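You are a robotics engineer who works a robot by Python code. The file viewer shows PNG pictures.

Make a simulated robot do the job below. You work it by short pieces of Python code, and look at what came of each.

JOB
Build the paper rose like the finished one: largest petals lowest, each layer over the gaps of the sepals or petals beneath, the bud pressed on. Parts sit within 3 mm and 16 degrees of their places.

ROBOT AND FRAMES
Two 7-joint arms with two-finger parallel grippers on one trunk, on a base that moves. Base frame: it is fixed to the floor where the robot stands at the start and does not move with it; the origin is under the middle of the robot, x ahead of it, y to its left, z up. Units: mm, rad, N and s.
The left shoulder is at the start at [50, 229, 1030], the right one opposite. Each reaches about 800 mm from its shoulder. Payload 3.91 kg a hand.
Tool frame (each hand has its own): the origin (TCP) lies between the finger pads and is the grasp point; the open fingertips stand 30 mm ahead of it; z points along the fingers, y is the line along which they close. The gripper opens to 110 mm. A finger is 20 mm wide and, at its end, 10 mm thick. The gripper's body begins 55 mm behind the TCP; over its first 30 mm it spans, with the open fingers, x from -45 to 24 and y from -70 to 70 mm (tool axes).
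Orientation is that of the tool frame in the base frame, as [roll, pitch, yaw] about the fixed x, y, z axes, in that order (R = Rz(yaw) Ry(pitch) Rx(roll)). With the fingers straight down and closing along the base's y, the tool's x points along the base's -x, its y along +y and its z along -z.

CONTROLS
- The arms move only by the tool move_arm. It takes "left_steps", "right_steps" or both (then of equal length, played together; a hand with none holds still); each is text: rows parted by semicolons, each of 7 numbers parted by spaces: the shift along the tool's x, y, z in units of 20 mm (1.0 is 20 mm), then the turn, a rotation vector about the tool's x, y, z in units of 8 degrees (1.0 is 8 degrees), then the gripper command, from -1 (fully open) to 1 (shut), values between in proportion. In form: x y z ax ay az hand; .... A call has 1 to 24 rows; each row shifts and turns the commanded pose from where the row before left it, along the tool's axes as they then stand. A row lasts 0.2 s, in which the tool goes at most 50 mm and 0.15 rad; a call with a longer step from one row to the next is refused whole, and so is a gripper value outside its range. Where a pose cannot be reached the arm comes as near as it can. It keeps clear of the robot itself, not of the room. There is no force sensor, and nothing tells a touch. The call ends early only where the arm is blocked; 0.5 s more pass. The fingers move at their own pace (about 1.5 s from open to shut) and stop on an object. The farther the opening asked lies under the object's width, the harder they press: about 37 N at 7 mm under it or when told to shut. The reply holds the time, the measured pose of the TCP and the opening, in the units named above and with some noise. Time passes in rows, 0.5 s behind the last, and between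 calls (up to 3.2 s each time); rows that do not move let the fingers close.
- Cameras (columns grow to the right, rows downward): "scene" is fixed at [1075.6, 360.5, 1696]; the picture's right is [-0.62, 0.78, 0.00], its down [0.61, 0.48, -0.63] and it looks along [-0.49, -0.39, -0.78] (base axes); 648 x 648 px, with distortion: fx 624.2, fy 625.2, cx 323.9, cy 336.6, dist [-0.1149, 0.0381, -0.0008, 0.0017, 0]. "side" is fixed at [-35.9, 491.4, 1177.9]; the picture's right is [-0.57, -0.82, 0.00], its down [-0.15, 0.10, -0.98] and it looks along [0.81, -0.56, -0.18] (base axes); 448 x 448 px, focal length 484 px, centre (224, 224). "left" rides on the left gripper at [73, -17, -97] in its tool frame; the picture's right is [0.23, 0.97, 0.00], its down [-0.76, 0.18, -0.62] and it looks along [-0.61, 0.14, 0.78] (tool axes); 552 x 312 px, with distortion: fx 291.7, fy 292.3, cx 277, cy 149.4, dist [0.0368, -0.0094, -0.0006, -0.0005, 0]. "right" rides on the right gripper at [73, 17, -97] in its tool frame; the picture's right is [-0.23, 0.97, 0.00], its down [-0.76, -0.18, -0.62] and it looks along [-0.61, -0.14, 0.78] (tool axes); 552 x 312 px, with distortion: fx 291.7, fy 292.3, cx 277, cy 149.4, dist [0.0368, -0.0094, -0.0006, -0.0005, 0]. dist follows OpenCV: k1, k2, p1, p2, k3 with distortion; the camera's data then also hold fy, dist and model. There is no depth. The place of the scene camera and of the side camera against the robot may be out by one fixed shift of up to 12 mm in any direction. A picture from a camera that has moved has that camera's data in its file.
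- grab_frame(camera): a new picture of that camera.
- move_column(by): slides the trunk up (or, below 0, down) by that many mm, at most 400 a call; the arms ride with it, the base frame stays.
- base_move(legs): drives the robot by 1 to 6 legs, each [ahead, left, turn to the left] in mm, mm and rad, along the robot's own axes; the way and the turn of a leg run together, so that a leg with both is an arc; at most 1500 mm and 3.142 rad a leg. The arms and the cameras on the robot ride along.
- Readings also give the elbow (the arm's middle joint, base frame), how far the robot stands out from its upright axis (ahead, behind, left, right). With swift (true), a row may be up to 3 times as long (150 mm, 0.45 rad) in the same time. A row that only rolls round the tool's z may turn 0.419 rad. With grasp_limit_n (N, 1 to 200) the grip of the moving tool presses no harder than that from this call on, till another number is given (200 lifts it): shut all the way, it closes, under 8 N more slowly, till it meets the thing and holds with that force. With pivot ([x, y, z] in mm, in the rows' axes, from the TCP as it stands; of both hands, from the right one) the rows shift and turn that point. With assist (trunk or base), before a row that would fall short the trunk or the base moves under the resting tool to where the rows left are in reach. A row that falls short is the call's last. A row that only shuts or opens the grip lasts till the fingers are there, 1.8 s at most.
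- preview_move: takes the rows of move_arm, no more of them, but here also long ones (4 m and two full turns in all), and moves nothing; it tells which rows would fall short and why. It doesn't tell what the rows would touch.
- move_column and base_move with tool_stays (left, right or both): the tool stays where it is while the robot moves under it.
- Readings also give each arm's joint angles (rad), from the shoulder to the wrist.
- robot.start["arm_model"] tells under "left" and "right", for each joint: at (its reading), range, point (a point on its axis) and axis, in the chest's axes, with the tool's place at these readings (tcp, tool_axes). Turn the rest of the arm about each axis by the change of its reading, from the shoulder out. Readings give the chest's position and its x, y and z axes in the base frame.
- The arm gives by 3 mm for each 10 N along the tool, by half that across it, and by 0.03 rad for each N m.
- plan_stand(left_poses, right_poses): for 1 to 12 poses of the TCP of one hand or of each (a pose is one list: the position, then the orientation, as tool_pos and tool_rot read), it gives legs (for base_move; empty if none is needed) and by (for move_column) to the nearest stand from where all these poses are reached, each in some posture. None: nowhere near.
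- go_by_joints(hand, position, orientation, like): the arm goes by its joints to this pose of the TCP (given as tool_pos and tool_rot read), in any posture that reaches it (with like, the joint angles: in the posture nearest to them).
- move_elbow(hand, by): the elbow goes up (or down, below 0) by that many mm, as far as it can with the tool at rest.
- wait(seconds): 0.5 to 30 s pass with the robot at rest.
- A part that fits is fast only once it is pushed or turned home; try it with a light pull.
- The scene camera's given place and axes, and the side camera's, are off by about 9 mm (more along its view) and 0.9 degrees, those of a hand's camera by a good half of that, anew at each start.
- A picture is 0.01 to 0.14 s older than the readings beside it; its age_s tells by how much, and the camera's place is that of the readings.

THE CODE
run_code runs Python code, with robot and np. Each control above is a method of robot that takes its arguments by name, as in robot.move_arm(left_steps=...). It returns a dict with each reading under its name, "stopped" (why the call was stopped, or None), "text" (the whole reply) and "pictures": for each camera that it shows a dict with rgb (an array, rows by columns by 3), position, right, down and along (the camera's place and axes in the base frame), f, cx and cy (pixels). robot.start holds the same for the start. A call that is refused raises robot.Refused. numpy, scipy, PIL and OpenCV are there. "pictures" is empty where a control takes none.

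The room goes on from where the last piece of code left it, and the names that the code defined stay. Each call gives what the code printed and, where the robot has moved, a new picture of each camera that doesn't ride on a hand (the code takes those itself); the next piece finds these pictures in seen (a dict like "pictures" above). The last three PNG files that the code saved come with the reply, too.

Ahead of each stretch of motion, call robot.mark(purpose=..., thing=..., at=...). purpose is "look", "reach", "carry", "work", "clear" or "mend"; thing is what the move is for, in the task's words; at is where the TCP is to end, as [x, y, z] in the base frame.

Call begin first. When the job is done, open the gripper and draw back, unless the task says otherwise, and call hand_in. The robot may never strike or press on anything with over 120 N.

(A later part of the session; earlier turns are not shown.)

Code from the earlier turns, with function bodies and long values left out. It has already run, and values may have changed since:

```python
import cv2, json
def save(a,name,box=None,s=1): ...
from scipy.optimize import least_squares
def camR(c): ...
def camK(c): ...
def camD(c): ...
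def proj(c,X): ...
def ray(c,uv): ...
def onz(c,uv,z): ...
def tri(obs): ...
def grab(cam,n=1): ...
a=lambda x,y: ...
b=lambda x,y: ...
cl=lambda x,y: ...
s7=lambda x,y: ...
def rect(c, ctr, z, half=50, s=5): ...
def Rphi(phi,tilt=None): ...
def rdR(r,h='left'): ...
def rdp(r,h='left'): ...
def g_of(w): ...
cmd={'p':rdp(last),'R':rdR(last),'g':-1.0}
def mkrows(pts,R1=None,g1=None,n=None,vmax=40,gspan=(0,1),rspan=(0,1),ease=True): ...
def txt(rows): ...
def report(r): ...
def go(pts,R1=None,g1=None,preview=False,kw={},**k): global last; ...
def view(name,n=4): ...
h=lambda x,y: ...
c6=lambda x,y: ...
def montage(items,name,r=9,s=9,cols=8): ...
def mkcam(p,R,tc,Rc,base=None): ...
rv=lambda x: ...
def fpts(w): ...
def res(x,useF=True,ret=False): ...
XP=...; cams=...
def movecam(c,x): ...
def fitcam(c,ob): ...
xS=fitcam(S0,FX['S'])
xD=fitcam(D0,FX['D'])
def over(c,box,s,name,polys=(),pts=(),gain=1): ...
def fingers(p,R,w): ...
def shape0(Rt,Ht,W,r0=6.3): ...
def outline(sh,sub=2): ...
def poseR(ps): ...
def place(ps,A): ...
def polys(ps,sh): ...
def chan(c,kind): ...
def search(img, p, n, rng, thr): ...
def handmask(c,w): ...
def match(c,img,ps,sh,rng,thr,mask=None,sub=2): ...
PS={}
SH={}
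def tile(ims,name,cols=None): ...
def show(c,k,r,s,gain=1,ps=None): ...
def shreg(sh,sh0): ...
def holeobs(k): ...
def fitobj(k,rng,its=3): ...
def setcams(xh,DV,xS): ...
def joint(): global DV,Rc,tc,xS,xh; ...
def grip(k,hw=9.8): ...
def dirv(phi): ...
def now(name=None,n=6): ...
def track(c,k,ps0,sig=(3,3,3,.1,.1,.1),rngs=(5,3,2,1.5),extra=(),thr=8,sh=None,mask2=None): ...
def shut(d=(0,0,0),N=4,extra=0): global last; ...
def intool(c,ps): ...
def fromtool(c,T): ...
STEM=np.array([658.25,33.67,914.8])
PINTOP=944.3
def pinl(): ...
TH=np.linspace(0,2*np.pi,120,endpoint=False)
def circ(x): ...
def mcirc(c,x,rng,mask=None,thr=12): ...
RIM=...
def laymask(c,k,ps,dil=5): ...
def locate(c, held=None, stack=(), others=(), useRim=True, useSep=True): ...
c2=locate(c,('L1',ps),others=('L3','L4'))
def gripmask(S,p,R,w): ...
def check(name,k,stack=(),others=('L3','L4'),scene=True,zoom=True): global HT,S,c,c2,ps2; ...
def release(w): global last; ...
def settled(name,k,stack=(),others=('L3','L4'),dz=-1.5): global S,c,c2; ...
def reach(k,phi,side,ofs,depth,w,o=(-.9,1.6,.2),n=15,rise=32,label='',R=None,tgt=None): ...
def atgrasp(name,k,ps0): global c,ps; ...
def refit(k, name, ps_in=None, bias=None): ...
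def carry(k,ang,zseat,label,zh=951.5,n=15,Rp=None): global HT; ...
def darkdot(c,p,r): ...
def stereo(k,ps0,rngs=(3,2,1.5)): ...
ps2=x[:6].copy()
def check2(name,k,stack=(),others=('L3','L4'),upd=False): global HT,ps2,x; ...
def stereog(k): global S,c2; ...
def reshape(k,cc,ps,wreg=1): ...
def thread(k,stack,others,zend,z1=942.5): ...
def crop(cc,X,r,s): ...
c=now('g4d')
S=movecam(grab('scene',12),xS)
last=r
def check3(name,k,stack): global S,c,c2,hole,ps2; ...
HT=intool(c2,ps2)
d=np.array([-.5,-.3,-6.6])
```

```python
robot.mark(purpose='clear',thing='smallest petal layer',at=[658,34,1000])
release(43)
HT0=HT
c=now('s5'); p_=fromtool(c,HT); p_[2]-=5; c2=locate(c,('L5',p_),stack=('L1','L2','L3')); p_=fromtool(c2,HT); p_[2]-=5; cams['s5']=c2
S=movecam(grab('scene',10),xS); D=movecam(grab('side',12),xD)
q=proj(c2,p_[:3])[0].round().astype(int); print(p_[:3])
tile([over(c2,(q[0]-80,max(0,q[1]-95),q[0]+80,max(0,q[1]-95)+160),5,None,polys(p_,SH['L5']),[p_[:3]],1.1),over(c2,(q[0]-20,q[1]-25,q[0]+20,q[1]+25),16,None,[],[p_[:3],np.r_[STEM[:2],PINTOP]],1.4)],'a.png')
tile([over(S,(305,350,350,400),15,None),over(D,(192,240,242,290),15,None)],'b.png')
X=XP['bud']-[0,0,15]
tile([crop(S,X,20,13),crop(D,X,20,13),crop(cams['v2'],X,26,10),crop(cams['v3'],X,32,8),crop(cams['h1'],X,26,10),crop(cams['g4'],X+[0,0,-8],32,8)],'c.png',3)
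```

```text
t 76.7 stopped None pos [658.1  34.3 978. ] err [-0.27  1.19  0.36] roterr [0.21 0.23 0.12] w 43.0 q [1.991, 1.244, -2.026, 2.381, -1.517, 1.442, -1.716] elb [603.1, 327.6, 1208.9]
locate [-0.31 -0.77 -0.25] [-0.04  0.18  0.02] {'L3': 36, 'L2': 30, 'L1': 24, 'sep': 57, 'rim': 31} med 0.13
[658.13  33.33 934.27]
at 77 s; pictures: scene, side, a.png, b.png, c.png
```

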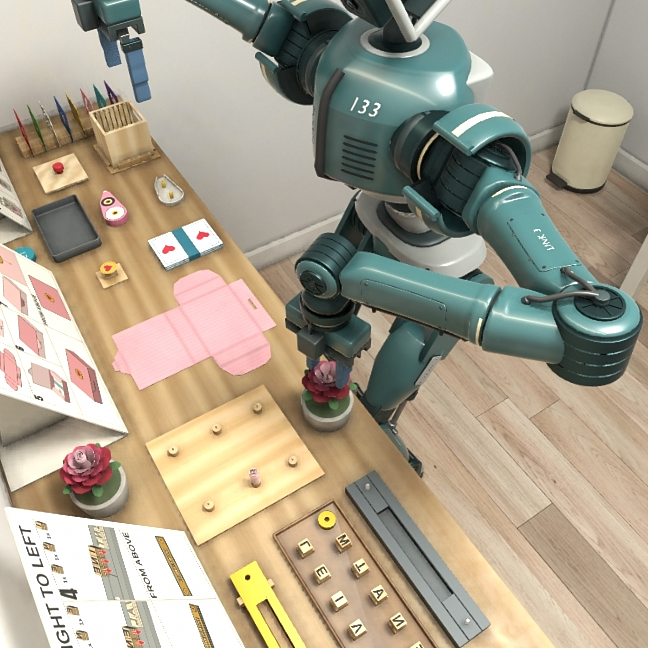

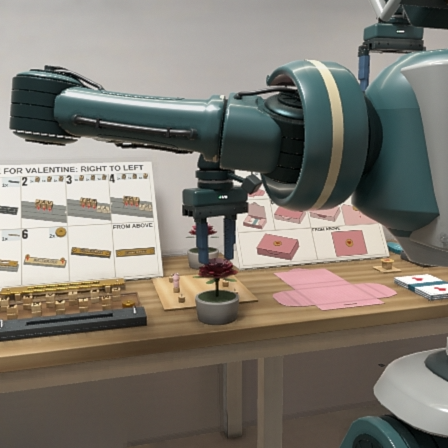

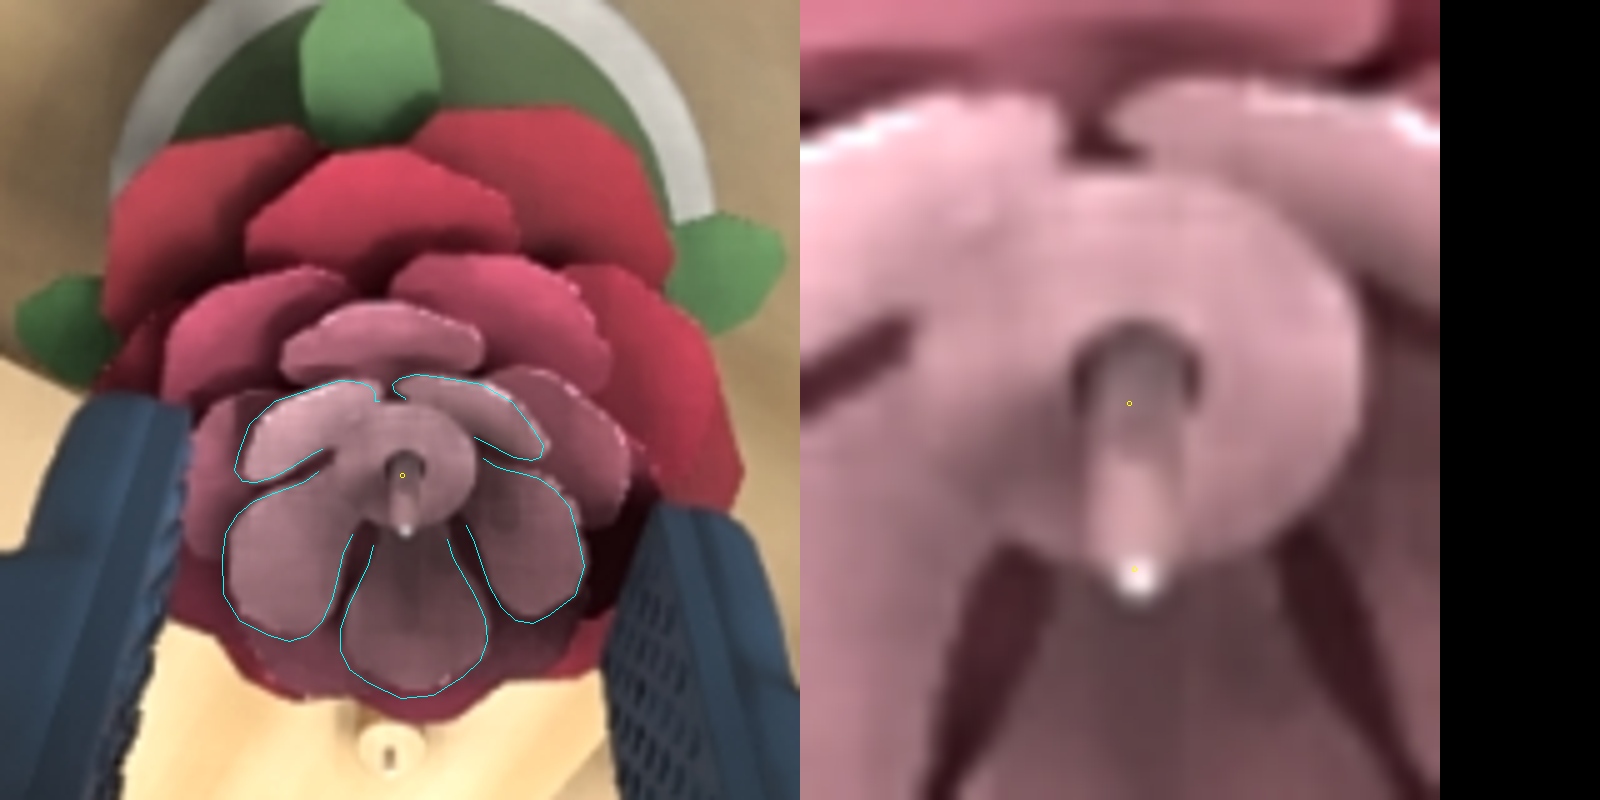

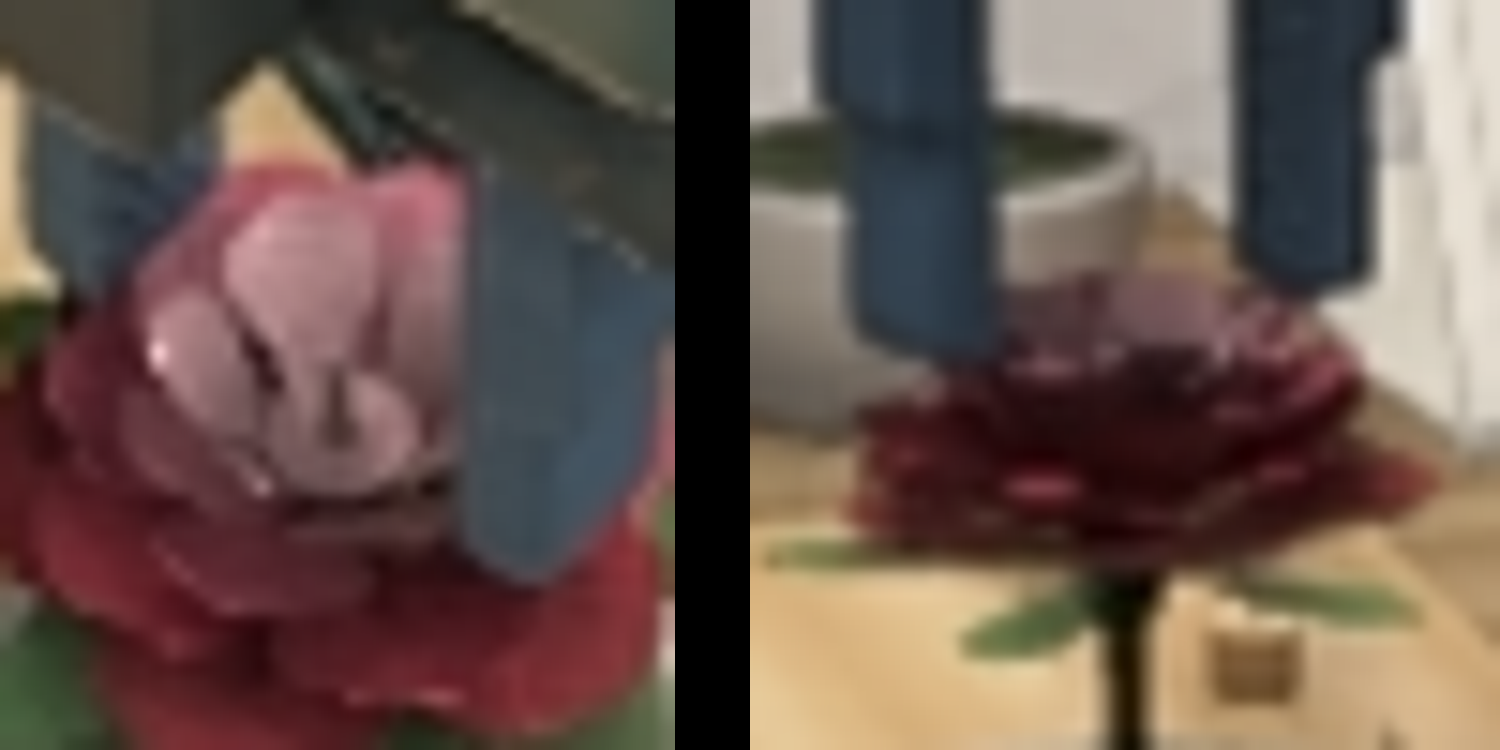

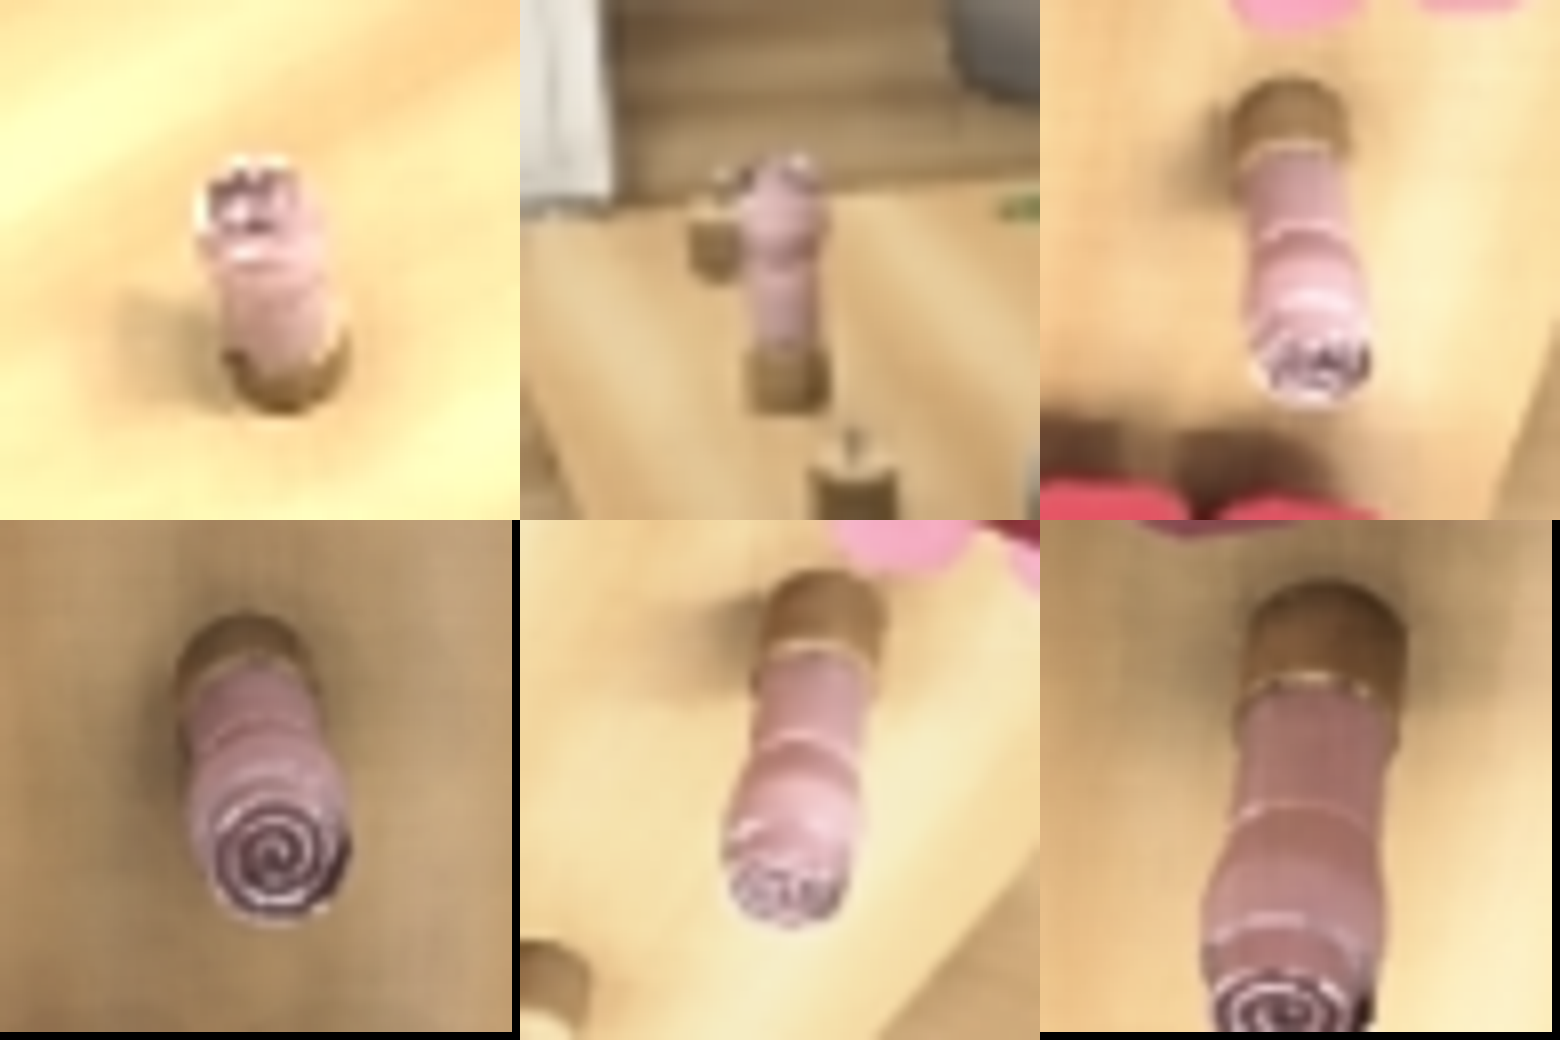

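```python
PS['L5']=p_.copy(); PS['L5'][:3]=[658.2,33.6,933.7]
# bud: b=[x,y,zbottom,tiltx,tilty], shape=[r1,zc,a,bb,ztop,rtop]
def budsil(cc,b,s,zs1=np.linspace(1.5,12,8),ts=np.linspace(-.55,.45,9)):
    R=rv([b[3],b[4],0]); C=R.T@(cc['position']-b[:3]); rho=np.hypot(C[0],C[1]); th=np.arctan2(C[1],C[0])
    z=np.r_[zs1,s[1]+s[3]*ts]; r=np.r_[np.full(len(zs1),s[0]),s[2]*np.sqrt(1-ts**2)]; dr=np.r_[np.zeros(len(zs1)),-s[2]/s[3]*ts/np.sqrt(1-ts**2)]
    cs=np.clip((r-dr*(z-C[2]))/rho,-1,1); P_=[];N_=[]
    for sg in(-1,1):
        an=th+sg*np.arccos(cs); P_.append(np.c_[r*np.cos(an),r*np.sin(an),z]); N_.append(np.c_[np.cos(an),np.sin(an),-dr])
    an=th+np.linspace(-1.3,1.3,11); P_.append(np.c_[s[0]*np.cos(an),s[0]*np.sin(an),0*an]); N_.append(np.c_[np.cos(an),np.sin(an),0*an-.3])
    return np.concatenate(P_)@R.T+b[:3],np.concatenate(N_)@R.T
def budring(b,z,r): return np.c_[r*np.cos(TH),r*np.sin(TH),np.full(len(TH),z)]@rv([b[3],b[4],0]).T+b[:3]
def bchan(cc):
    I=cc['rgb'].astype(float); return (I[...,2]-I[...,1])*2
def budmatch(cc,b,s,rng,thr=6,img=None):
    P_,N_=budsil(cc,b,s); p=proj(cc,P_); n=proj(cc,P_+.01*N_)-p; n/=np.linalg.norm(n,axis=1)[:,None]
    q,ok,gm=search(bchan(cc) if img is None else img,p,n,rng,thr)
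    m=np.zeros(cc['rgb'].shape[:2],np.uint8)
    B=np.concatenate([budring(b,s[1]+s[3]*t_,s[2]*np.sqrt(1-t_*t_)-.3) for t_ in np.linspace(-.6,.6,7)]); hull=cv2.convexHull(proj(cc,B).astype(np.float32))
    ins=np.array([cv2.pointPolygonTest(hull,(float(a_),float(b_)),True)>0.1 for a_,b_ in p]); ok&=~ins
    if cc.get('mask') is not None: ok&=cc['mask'][np.clip(q[:,1].round().astype(int),0,311),np.clip(q[:,0].round().astype(int),0,551)]==0
    return np.where(ok)[0],q[ok],n[ok]
Sb=dict(S); Sb.pop('mask',None)
g4=cams['g4']
BV=[cams[k] for k in('v1','v2','v3','h1','h2','h3','g4')]+[Sb]
b=np.r_[821,28,852.3,0,0]; s=np.array([6,20.,7,10,28.5,5.])
for rng in(3,2,1.5,1.5):
    M=[(cc,)+budmatch(cc,b,s,rng) for cc in BV]
    f=lambda x:np.concatenate([((proj(cc,budsil(cc,np.r_[x[:3],0,0],np.r_[x[3:],s[4:]])[0][i])-q)*n).sum(1)/.4 for cc,i,q,n in M if len(i)]+[(x[3:]-[6,20,7,10])/[1,2,1,2]])
    o=least_squares(f,np.r_[b[:3],s[:4]],loss='soft_l1'); b[:3]=o.x[:3]; s[:4]=o.x[3:]
print(b,s,[len(m[1]) for m in M],np.median(np.abs(o.fun))*.4)
def budshow(cc,b,r,sc):
    q=proj(cc,b[:3]+[0,0,14])[0].round().astype(int)
    return over(cc,(q[0]-r,q[1]-r,q[0]+r,q[1]+r),sc,None,[budring(b,0,s[0]),budring(b,s[4],s[5])],budsil(cc,b,s)[0])
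tile([budshow(Sb,b,20,13),budshow(D,b,20,13),budshow(cams['v2'],b,26,10),budshow(cams['v3'],b,32,8),budshow(cams['h1'],b,26,10),budshow(g4,b,32,8)],'c.png',3)
```

```text
[821.05  28.43 853.28   0.     0.  ] [ 5.93 18.98  6.74 18.12 28.5   5.  ] [45, 45, 42, 45, 45, 45, 45, 45] 0.26693050034276306
at 77 s; pictures: c.png
```

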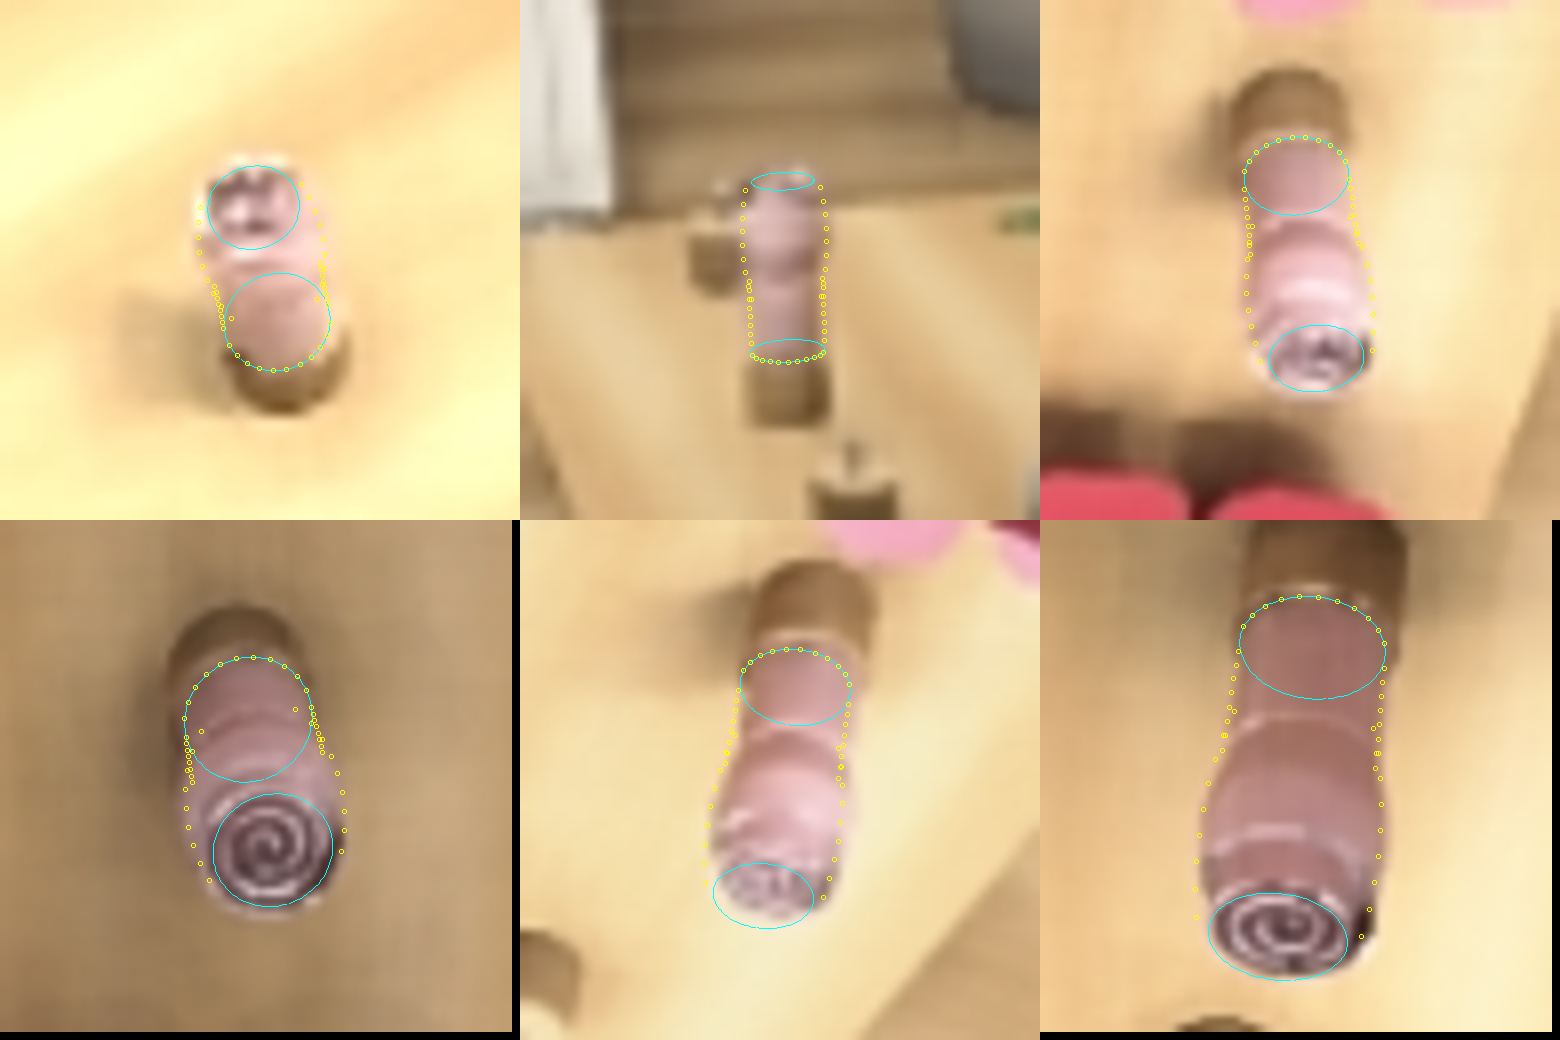

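```python
tgt=np.r_[821.0,28.4,853.0+15.3+30]
reach('L5',89.2,1,0,0,28,o=(-.7,1.3,.4),n=13,rise=16,label='bud',tgt=tgt)
def budtrack(cc,b0,sig=(2,2,.3,.03,.03),rngs=(4,2.5,1.5),extra=(),thr=6):
    x=b0.copy()
    for rng in rngs:
        M=[(c_,)+budmatch(c_,x,s,rng if c_ is cc else 1.5,thr) for c_ in (cc,)+tuple(extra)]
        f=lambda x:np.concatenate([((proj(c_,budsil(c_,x,s)[0][i])-q)*n).sum(1)/.4 for c_,i,q,n in M if len(i)]+[(x-b0)/sig])
        o=least_squares(f,x,loss='soft_l1',x_scale='jac'); x=o.x
    print('bud',x[:3],np.degrees(x[3:]),[len(m[1]) for m in M],'med %.2f'%(np.median(np.abs(o.fun))*.4),'in tool',cc['R'].T@(x[:3]-cc['p'])); return x
s[3]=14; s[1]=19.3; s[2]=6.85
c=now('g6',10); b1=budtrack(c,b)
S=movecam(grab('scene',10),xS); D=movecam(grab('side',12),xD)
q=proj(c,b1[:3]+[0,0,14])[0].round().astype(int)
tile([over(c,(q[0]-55,q[1]-45,q[0]+55,q[1]+45),7,None,[budring(b1,0,s[0]),budring(b1,s[4],s[5])]+fingers(c['p'],c['R'],c['w']),budsil(c,b1,s)[0],1.2),over(c,(q[0]-28,q[1]-28,q[0]+28,q[1]+28),12,None,gain=1.3)],'a.png')
tile([budshow(S,b1,25,13),budshow(D,b1,25,13)],'b.png')
```

```text
every row is in reach
t 80.2 stopped None pos [821.2  29.1 898.7] err [-0.5  2.   0.8] roterr [-0.14  0.35 -0.09] w 27.2 q [1.703, 0.976, -2.026, 1.695, -1.532, 1.22, -2.122] elb [660.0, 258.5, 1190.3]
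bud [821.61  29.43 853.48] [ 0.4  -0.55] [33] med 0.20 in tool [-0.63  0.63 44.67]
at 80 s; pictures: scene, side, a.png, b.png
```

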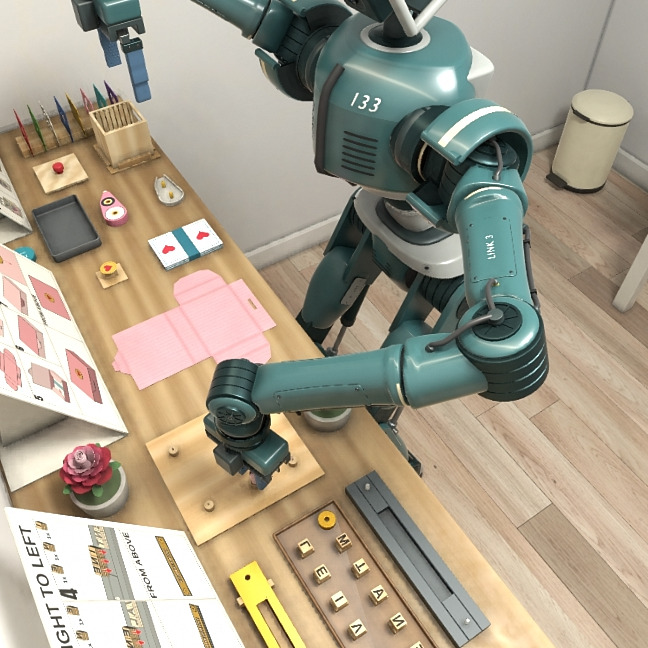

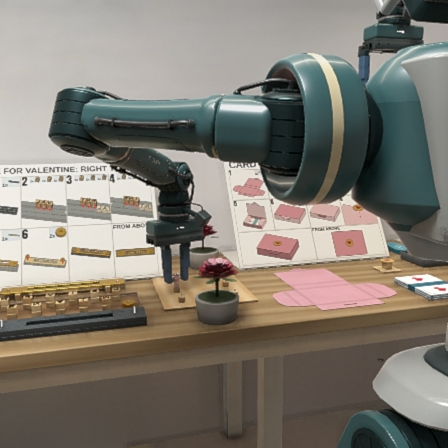

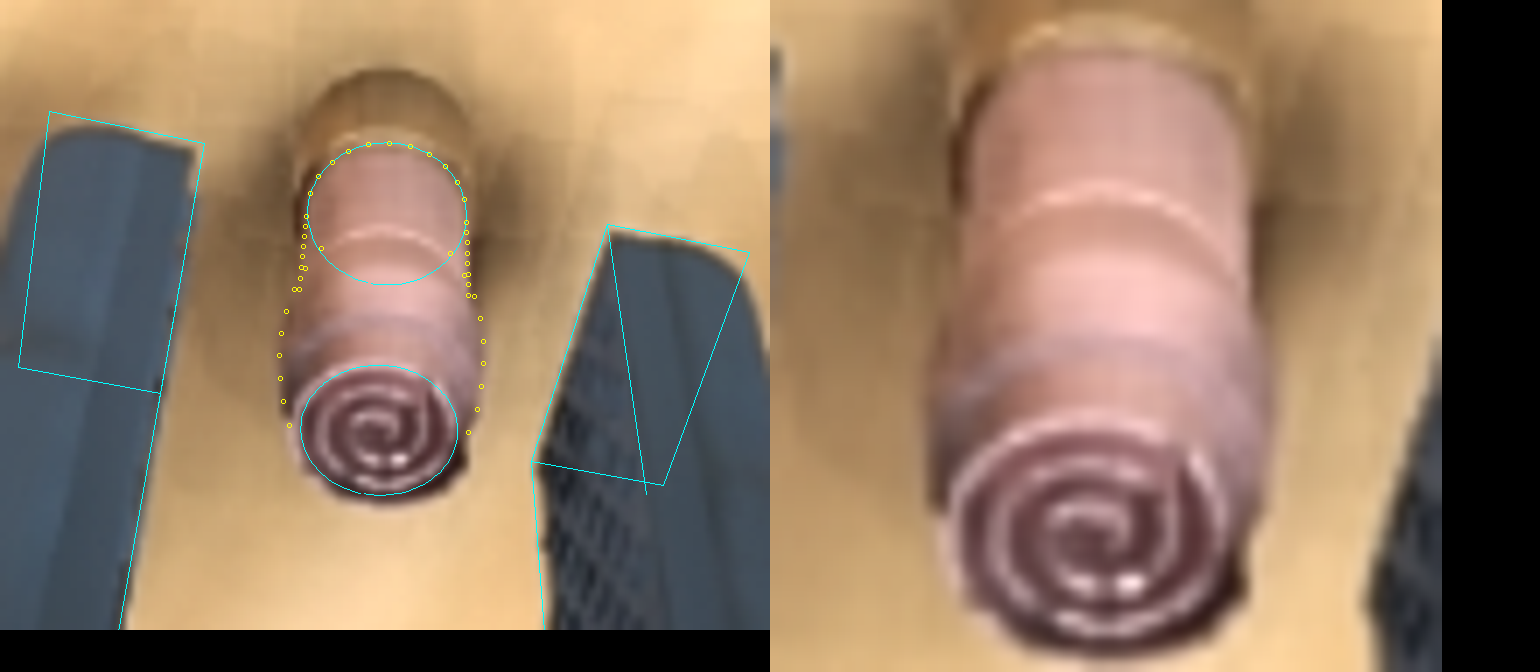

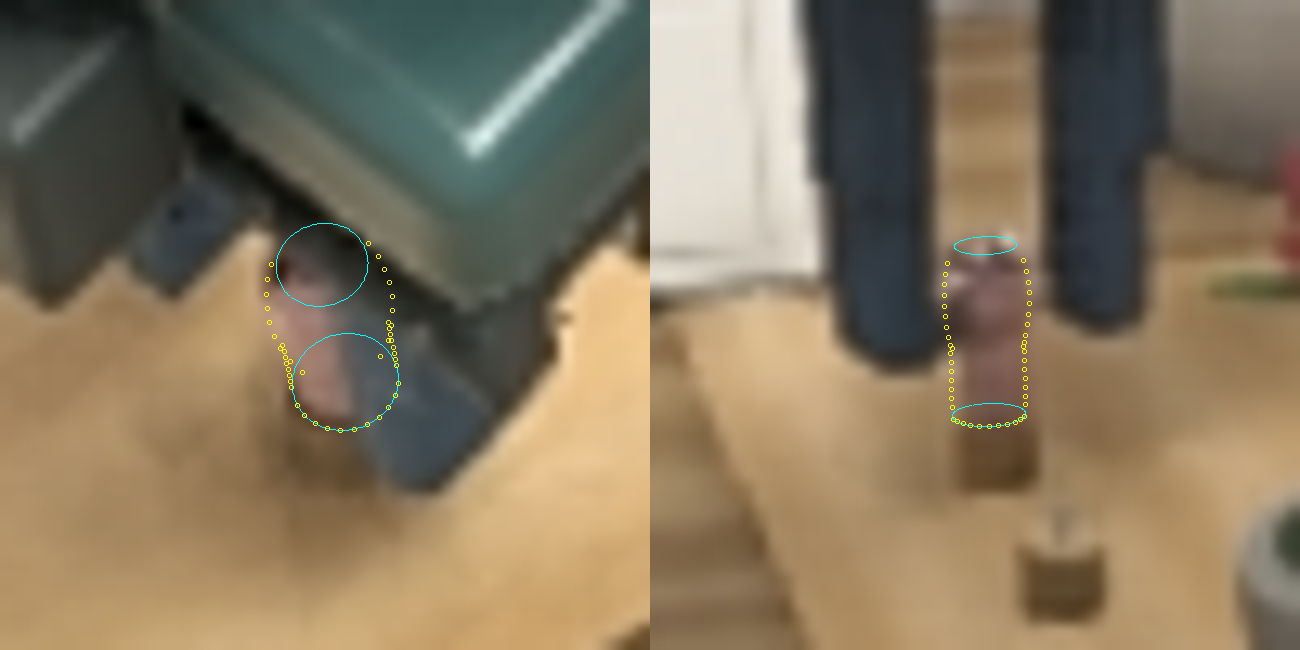

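```python
shut((-.4,.6,-.2),12)
c=now('g6b',10); c['mask']=handmask(c,c['w']+2.5); b2=budtrack(c,b1)
q=proj(c,b2[:3]+[0,0,14])[0].round().astype(int)
tile([over(c,(q[0]-55,q[1]-45,q[0]+55,q[1]+45),7,None,[budring(b2,0,s[0]),budring(b2,s[4],s[5])]+fingers(c['p'],c['R'],c['w']),budsil(c,b2,s)[0],1.2),over(c,(q[0]-28,q[1]-28,q[0]+28,q[1]+28),12,None,gain=1.3)],'a.png')
```

```text
t 81.7 stopped None pos [821.1  28.5 898.6] err [-1.01  0.81  0.5 ] roterr [ 0.15 -0.12 -0.04] w 11.5 q [1.703, 0.976, -2.028, 1.696, -1.538, 1.22, -2.119] elb [660.0, 258.5, 1190.3]
bud [821.67  29.38 853.46] [ 2.97 -0.99] [19] med 0.15 in tool [ 0.21  0.25 44.77]
at 82 s; pictures: scene, side, a.png
```

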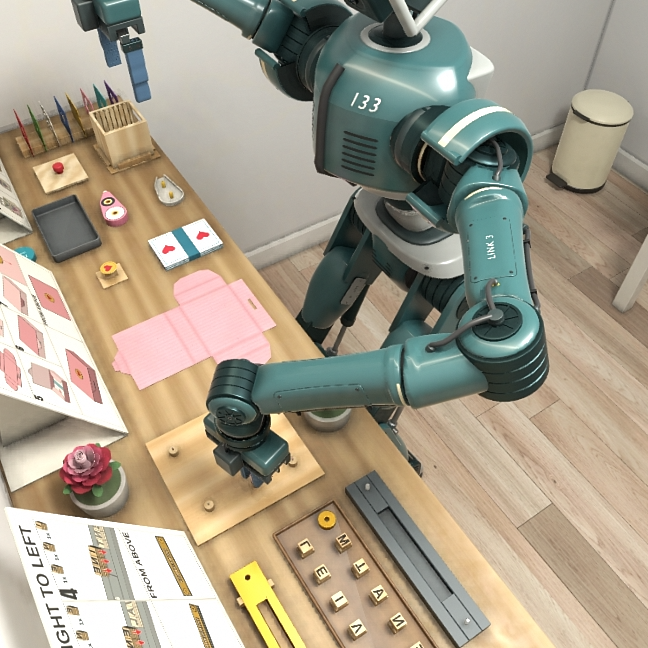

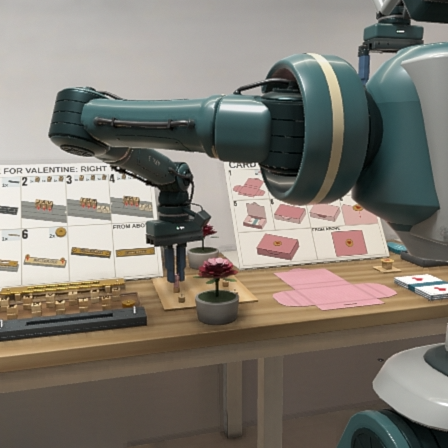

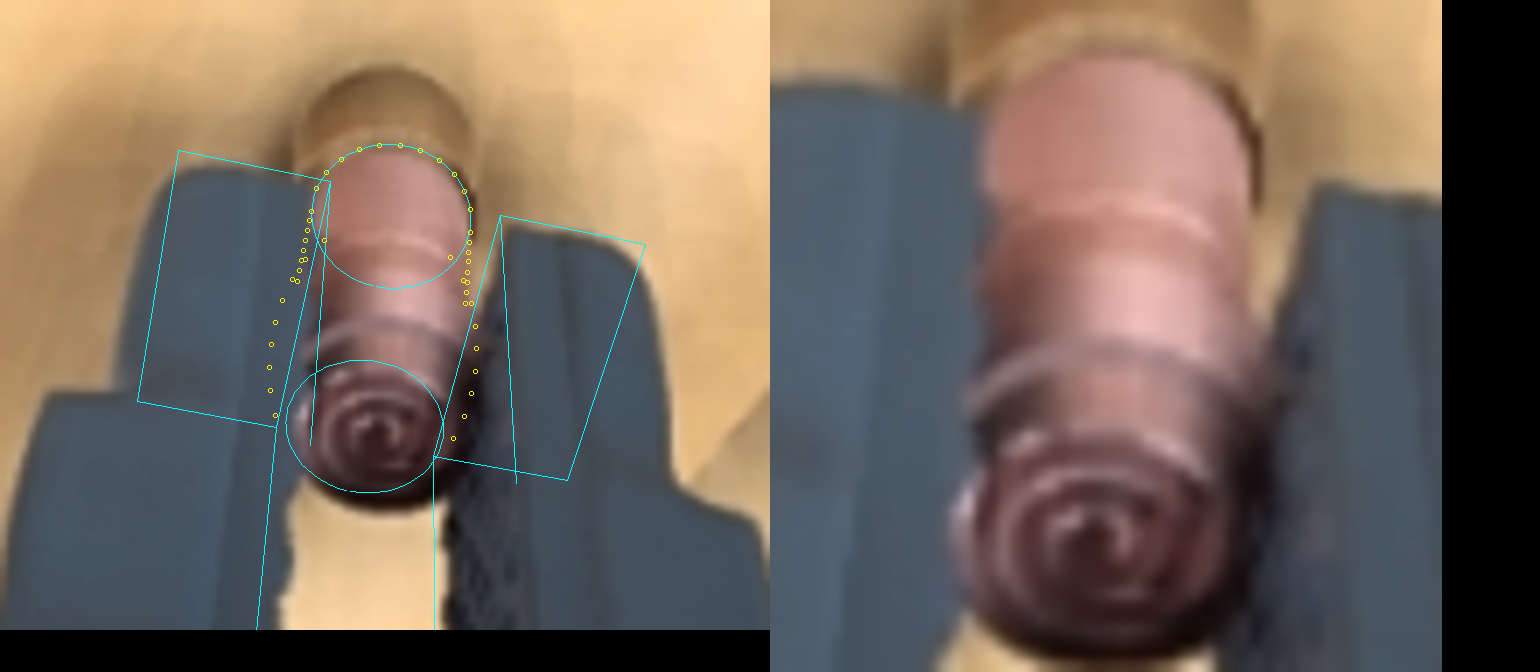

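```python
print(cmd['p'],cmd['g'],last['clock'])
c=now('g6c',10); print(c['position'],cams['g6b']['position'])
box=(252,62,308,138)
def raw(cc,box,sc,gain=1.3,polys=(),pts=()): return over(cc,box,sc,None,polys,pts,gain)
def vert(cc,x,y,z): return np.r_[cc['p']+cc['R']@np.array([x,y,z]),0,0]
print(proj(c,b2[:3]),proj(cams['g6'],b1[:3]))
bb=vert(c,0.0,0.1,44.8)
tile([raw(cams['g6'],box,9,polys=[budring(b1,0,s[0]),budring(b1,s[4],s[5])]),raw(c,box,9),raw(c,box,9,polys=[budring(bb,0,s[0]),budring(bb,s[4],s[5])])],'a.png')
D=movecam(grab('side',12),xD); q=proj(D,bb[:3]+[0,0,14])[0].round().astype(int)
over(D,(q[0]-25,q[1]-25,q[0]+25,q[1]+25),14,'b.png');
```

```text
[822.11  27.69 898.1 ] 1.0 81.7
[748.06  16.44 988.57] [748.06  16.44 988.57]
[[270.47 101.75]] [[270.86 103.38]]
at 82 s; pictures: a.png, b.png
```

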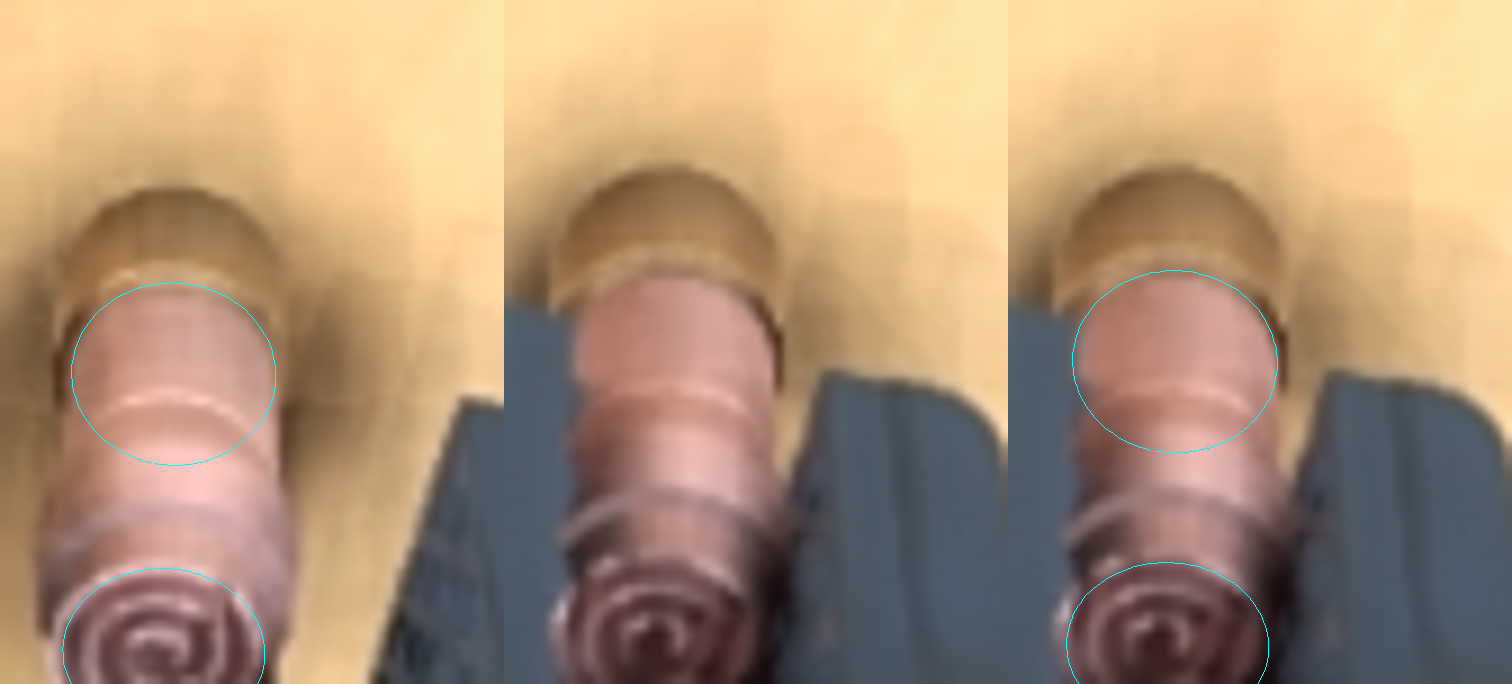

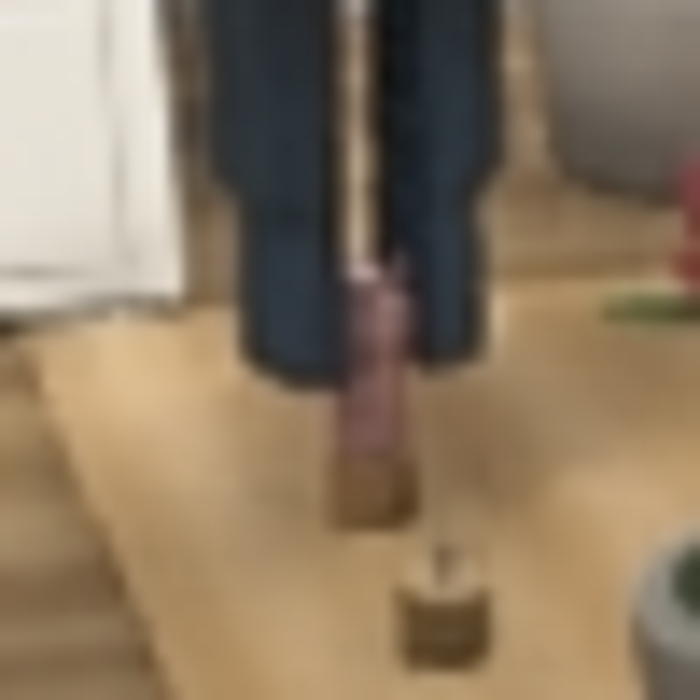

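```python
BT=np.array([0.0,0.1,44.8]); Rp=Rphi(89.2); OP=np.array([-.4,1.15,.3])
e=np.r_[STEM[:2],948.3]-Rp@BT-OP; p0=cmd['p'].copy(); dxy=(e-p0)*[1,1,0]; L=np.linalg.norm(dxy); uu=dxy/L
pts=[p0+[0,0,8],p0+[0,0,20],p0+uu*16+[0,0,58],np.r_[(p0+uu*80)[:2],e[2]+10],e-uu*24+[0,0,15],e-uu*4+[0,0,7],e]
robot.mark(purpose='carry',thing='bud',at=[float(x_) for x_ in np.r_[STEM[:2],933.7]-Rp@BT])
go(pts,Rp,preview=True,n=14); go(pts,Rp,n=14)
def check4(name):
    global c,c2,bb,S,D
    c=now(name,10); bb=vert(c,*BT)
    m=np.zeros(c['rgb'].shape[:2],np.uint8); cv2.fillConvexPoly(m,cv2.convexHull(proj(c,np.r_[budring(bb,0,8),budring(bb,28,8)]).astype(np.int32)),1); c['mask']=c['mask']|m
    c2=locate(c,('L5',PS['L5']),stack=('L1','L2','L3')); cams[name]=c2; bb=vert(c2,*BT); print('bud foot',bb[:3],'minus stem',bb[:2]-STEM[:2],'tool',c2['p'],'tool-cmd',c2['p']-cmd['p'])
    S=movecam(grab('scene',12),xS); D=movecam(grab('side',12),xD)
    box=(243,62,299,152); tip=[np.r_[STEM[:2],PINTOP],np.r_[STEM[:2],933.7]]
    tile([over(c2,box,9,None,gain=1.4),over(c2,box,9,None,[budring(bb,0,s[0]),budring(bb,s[4],s[5])],tip,1.4),over(c2,(180,0,360,180),4,None,[circ(RIM)],gain=1.1)],'a.png')
    tile([over(S,(305,350,350,400),15,None,[budring(bb,0,s[0])],tip[:1]),over(D,(192,235,242,285),15,None,[budring(bb,0,s[0])],tip[:1])],'b.png')
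check4('h6')
```

```text
every row is in reach
t 85.0 stopped None pos [657.9  34.5 993.2] err [-0.75  2.08  0.4 ] roterr [ 0.26 -0.12 -0.15] w 11.5 q [1.969, 1.253, -1.953, 2.382, -1.489, 1.484, -1.714] elb [596.6, 324.7, 1208.2]
locate [-0.1  -0.99 -0.3 ] [-0.06  0.11 -0.06] {'L3': 26, 'L2': 31, 'L1': 30, 'sep': 55, 'rim': 24} med 0.16
bud foot [658.06  33.64 947.82] minus stem [-0.19 -0.03] tool [658.13  33.49 992.62] tool-cmd [-0.52  1.07 -0.18]
at 85 s; pictures: scene, side, b.png
```

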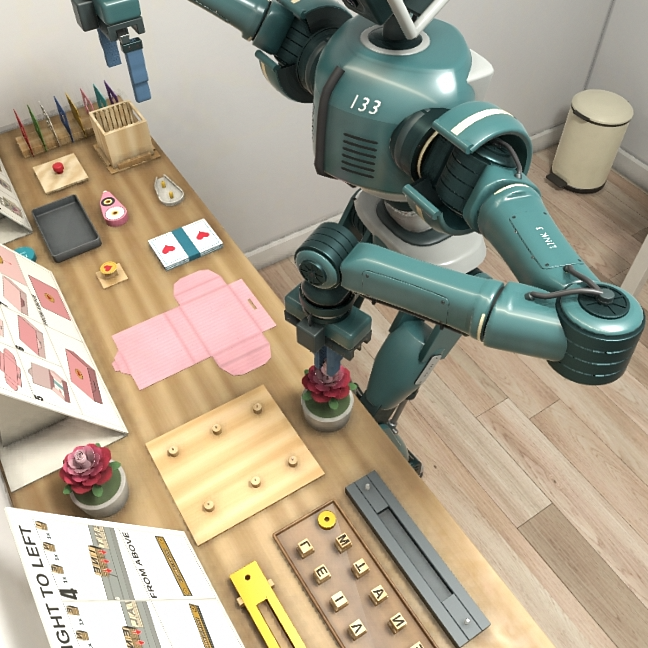

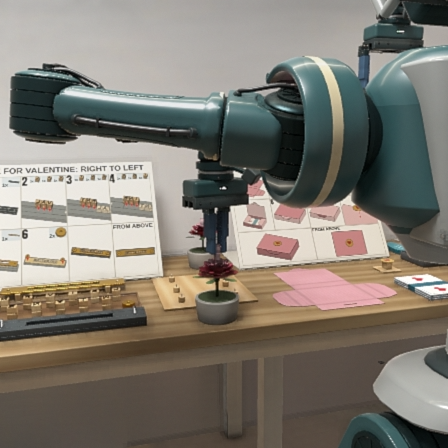

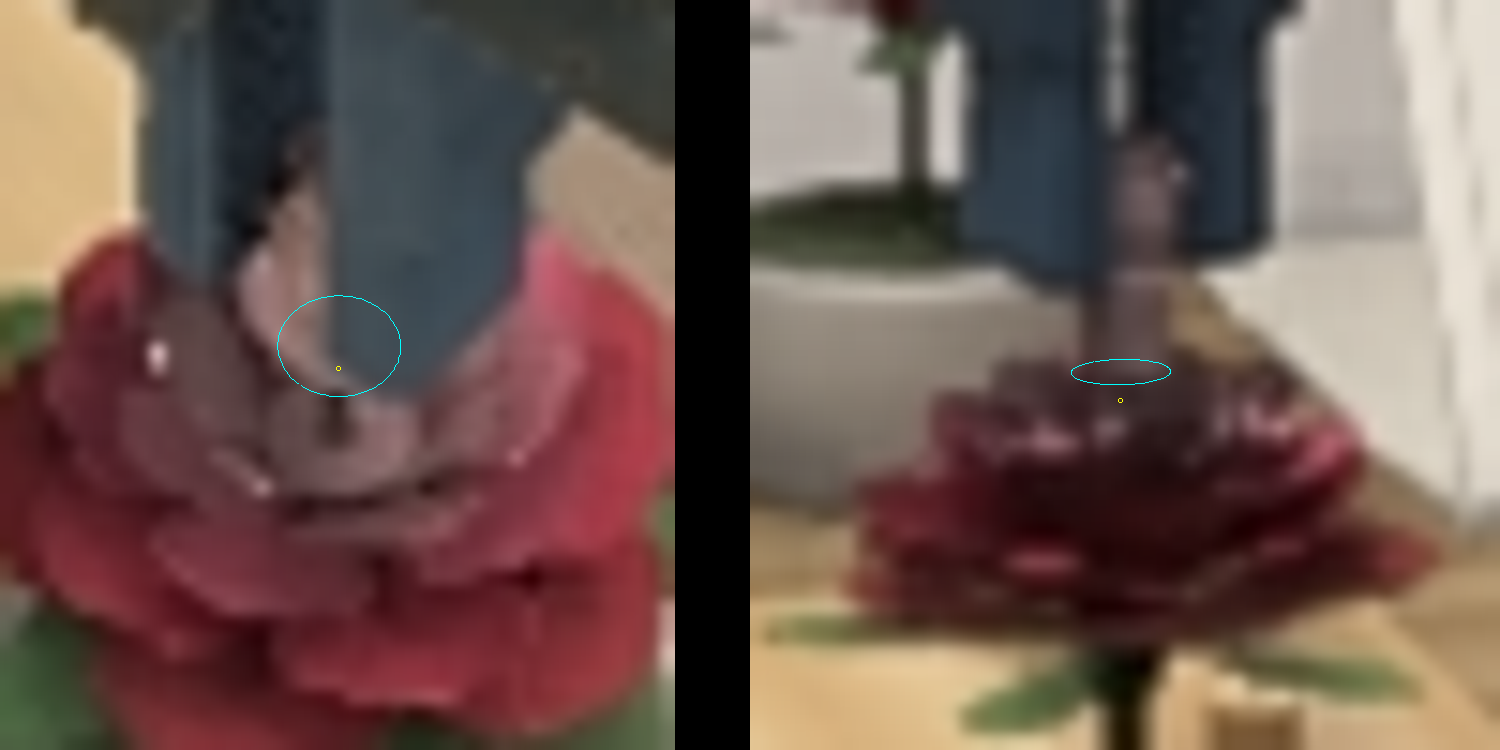

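View /workdir/runs/start0/a.png

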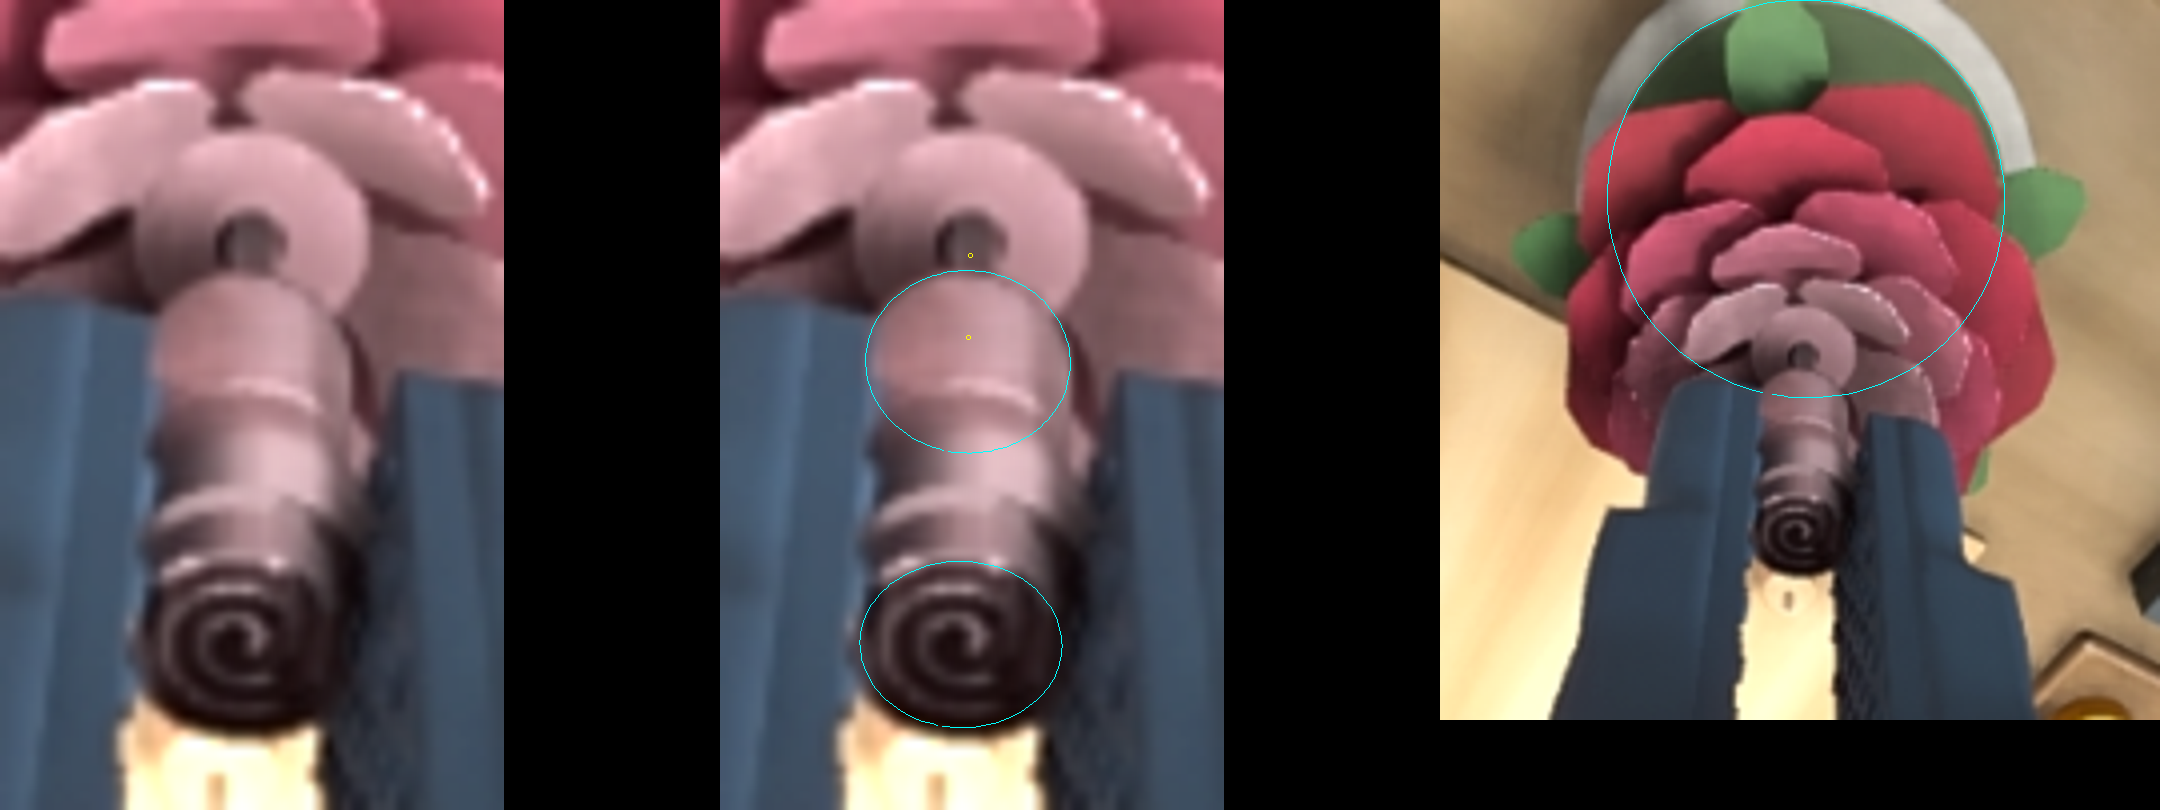

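```python
def check4(name):
    global c,c2,bb,S,D
    c=now(name,10); bb=vert(c,*BT)
    m=np.zeros(c['rgb'].shape[:2],np.uint8); cv2.fillConvexPoly(m,cv2.convexHull(proj(c,np.r_[budring(bb,0,8),budring(bb,28,8)]).astype(np.int32)),1); c['mask']=c['mask']|m
    c2=locate(c,('L5',PS['L5']),stack=('L1','L2','L3')); cams[name]=c2; bb=vert(c2,*BT); print('bud foot',bb[:3],'minus stem',bb[:2]-STEM[:2],'tool',c2['p'],'tool-cmd',c2['p']-cmd['p'])
    S=movecam(grab('scene',12),xS); D=movecam(grab('side',12),xD)
    box=(243,62,299,152); tip=[np.r_[STEM[:2],PINTOP],np.r_[STEM[:2],933.0]]
    tile([over(c2,box,8,None,gain=1.4),over(c2,box,8,None,[budring(bb,0,s[0]),budring(bb,s[4],s[5])],tip,1.4),over(c2,(195,10,345,190),3,None,[circ(RIM)],gain=1.1)],'a.png')
    tile([over(S,(305,350,350,400),14,None),over(D,(192,235,242,285),14,None)],'b.png')
d=np.r_[(STEM[:2]-bb[:2])*.5,939.5-bb[2]]
go([cmd['p']+d*[1,1,.25],cmd['p']+d],n=6)
check4('t6')
```

```text
t 86.4 stopped None pos [657.2  33.2 985.6] err [-1.54  0.76  1.12] roterr [ 0.26 -0.12 -0.04] w 11.5 q [1.948, 1.251, -1.963, 2.382, -1.515, 1.466, -1.712] elb [600.5, 328.1, 1207.8]
locate [ 0.03 -0.66 -0.4 ] [-0.04  0.15 -0.1 ] {'L3': 25, 'L2': 31, 'L1': 30, 'sep': 54, 'rim': 30} med 0.10
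bud foot [658.16  33.75 940.14] minus stem [-0.09  0.08] tool [658.24  33.59 984.94] tool-cmd [-0.5   1.15  0.47]
at 86 s; pictures: scene, side, a.png, b.png
```

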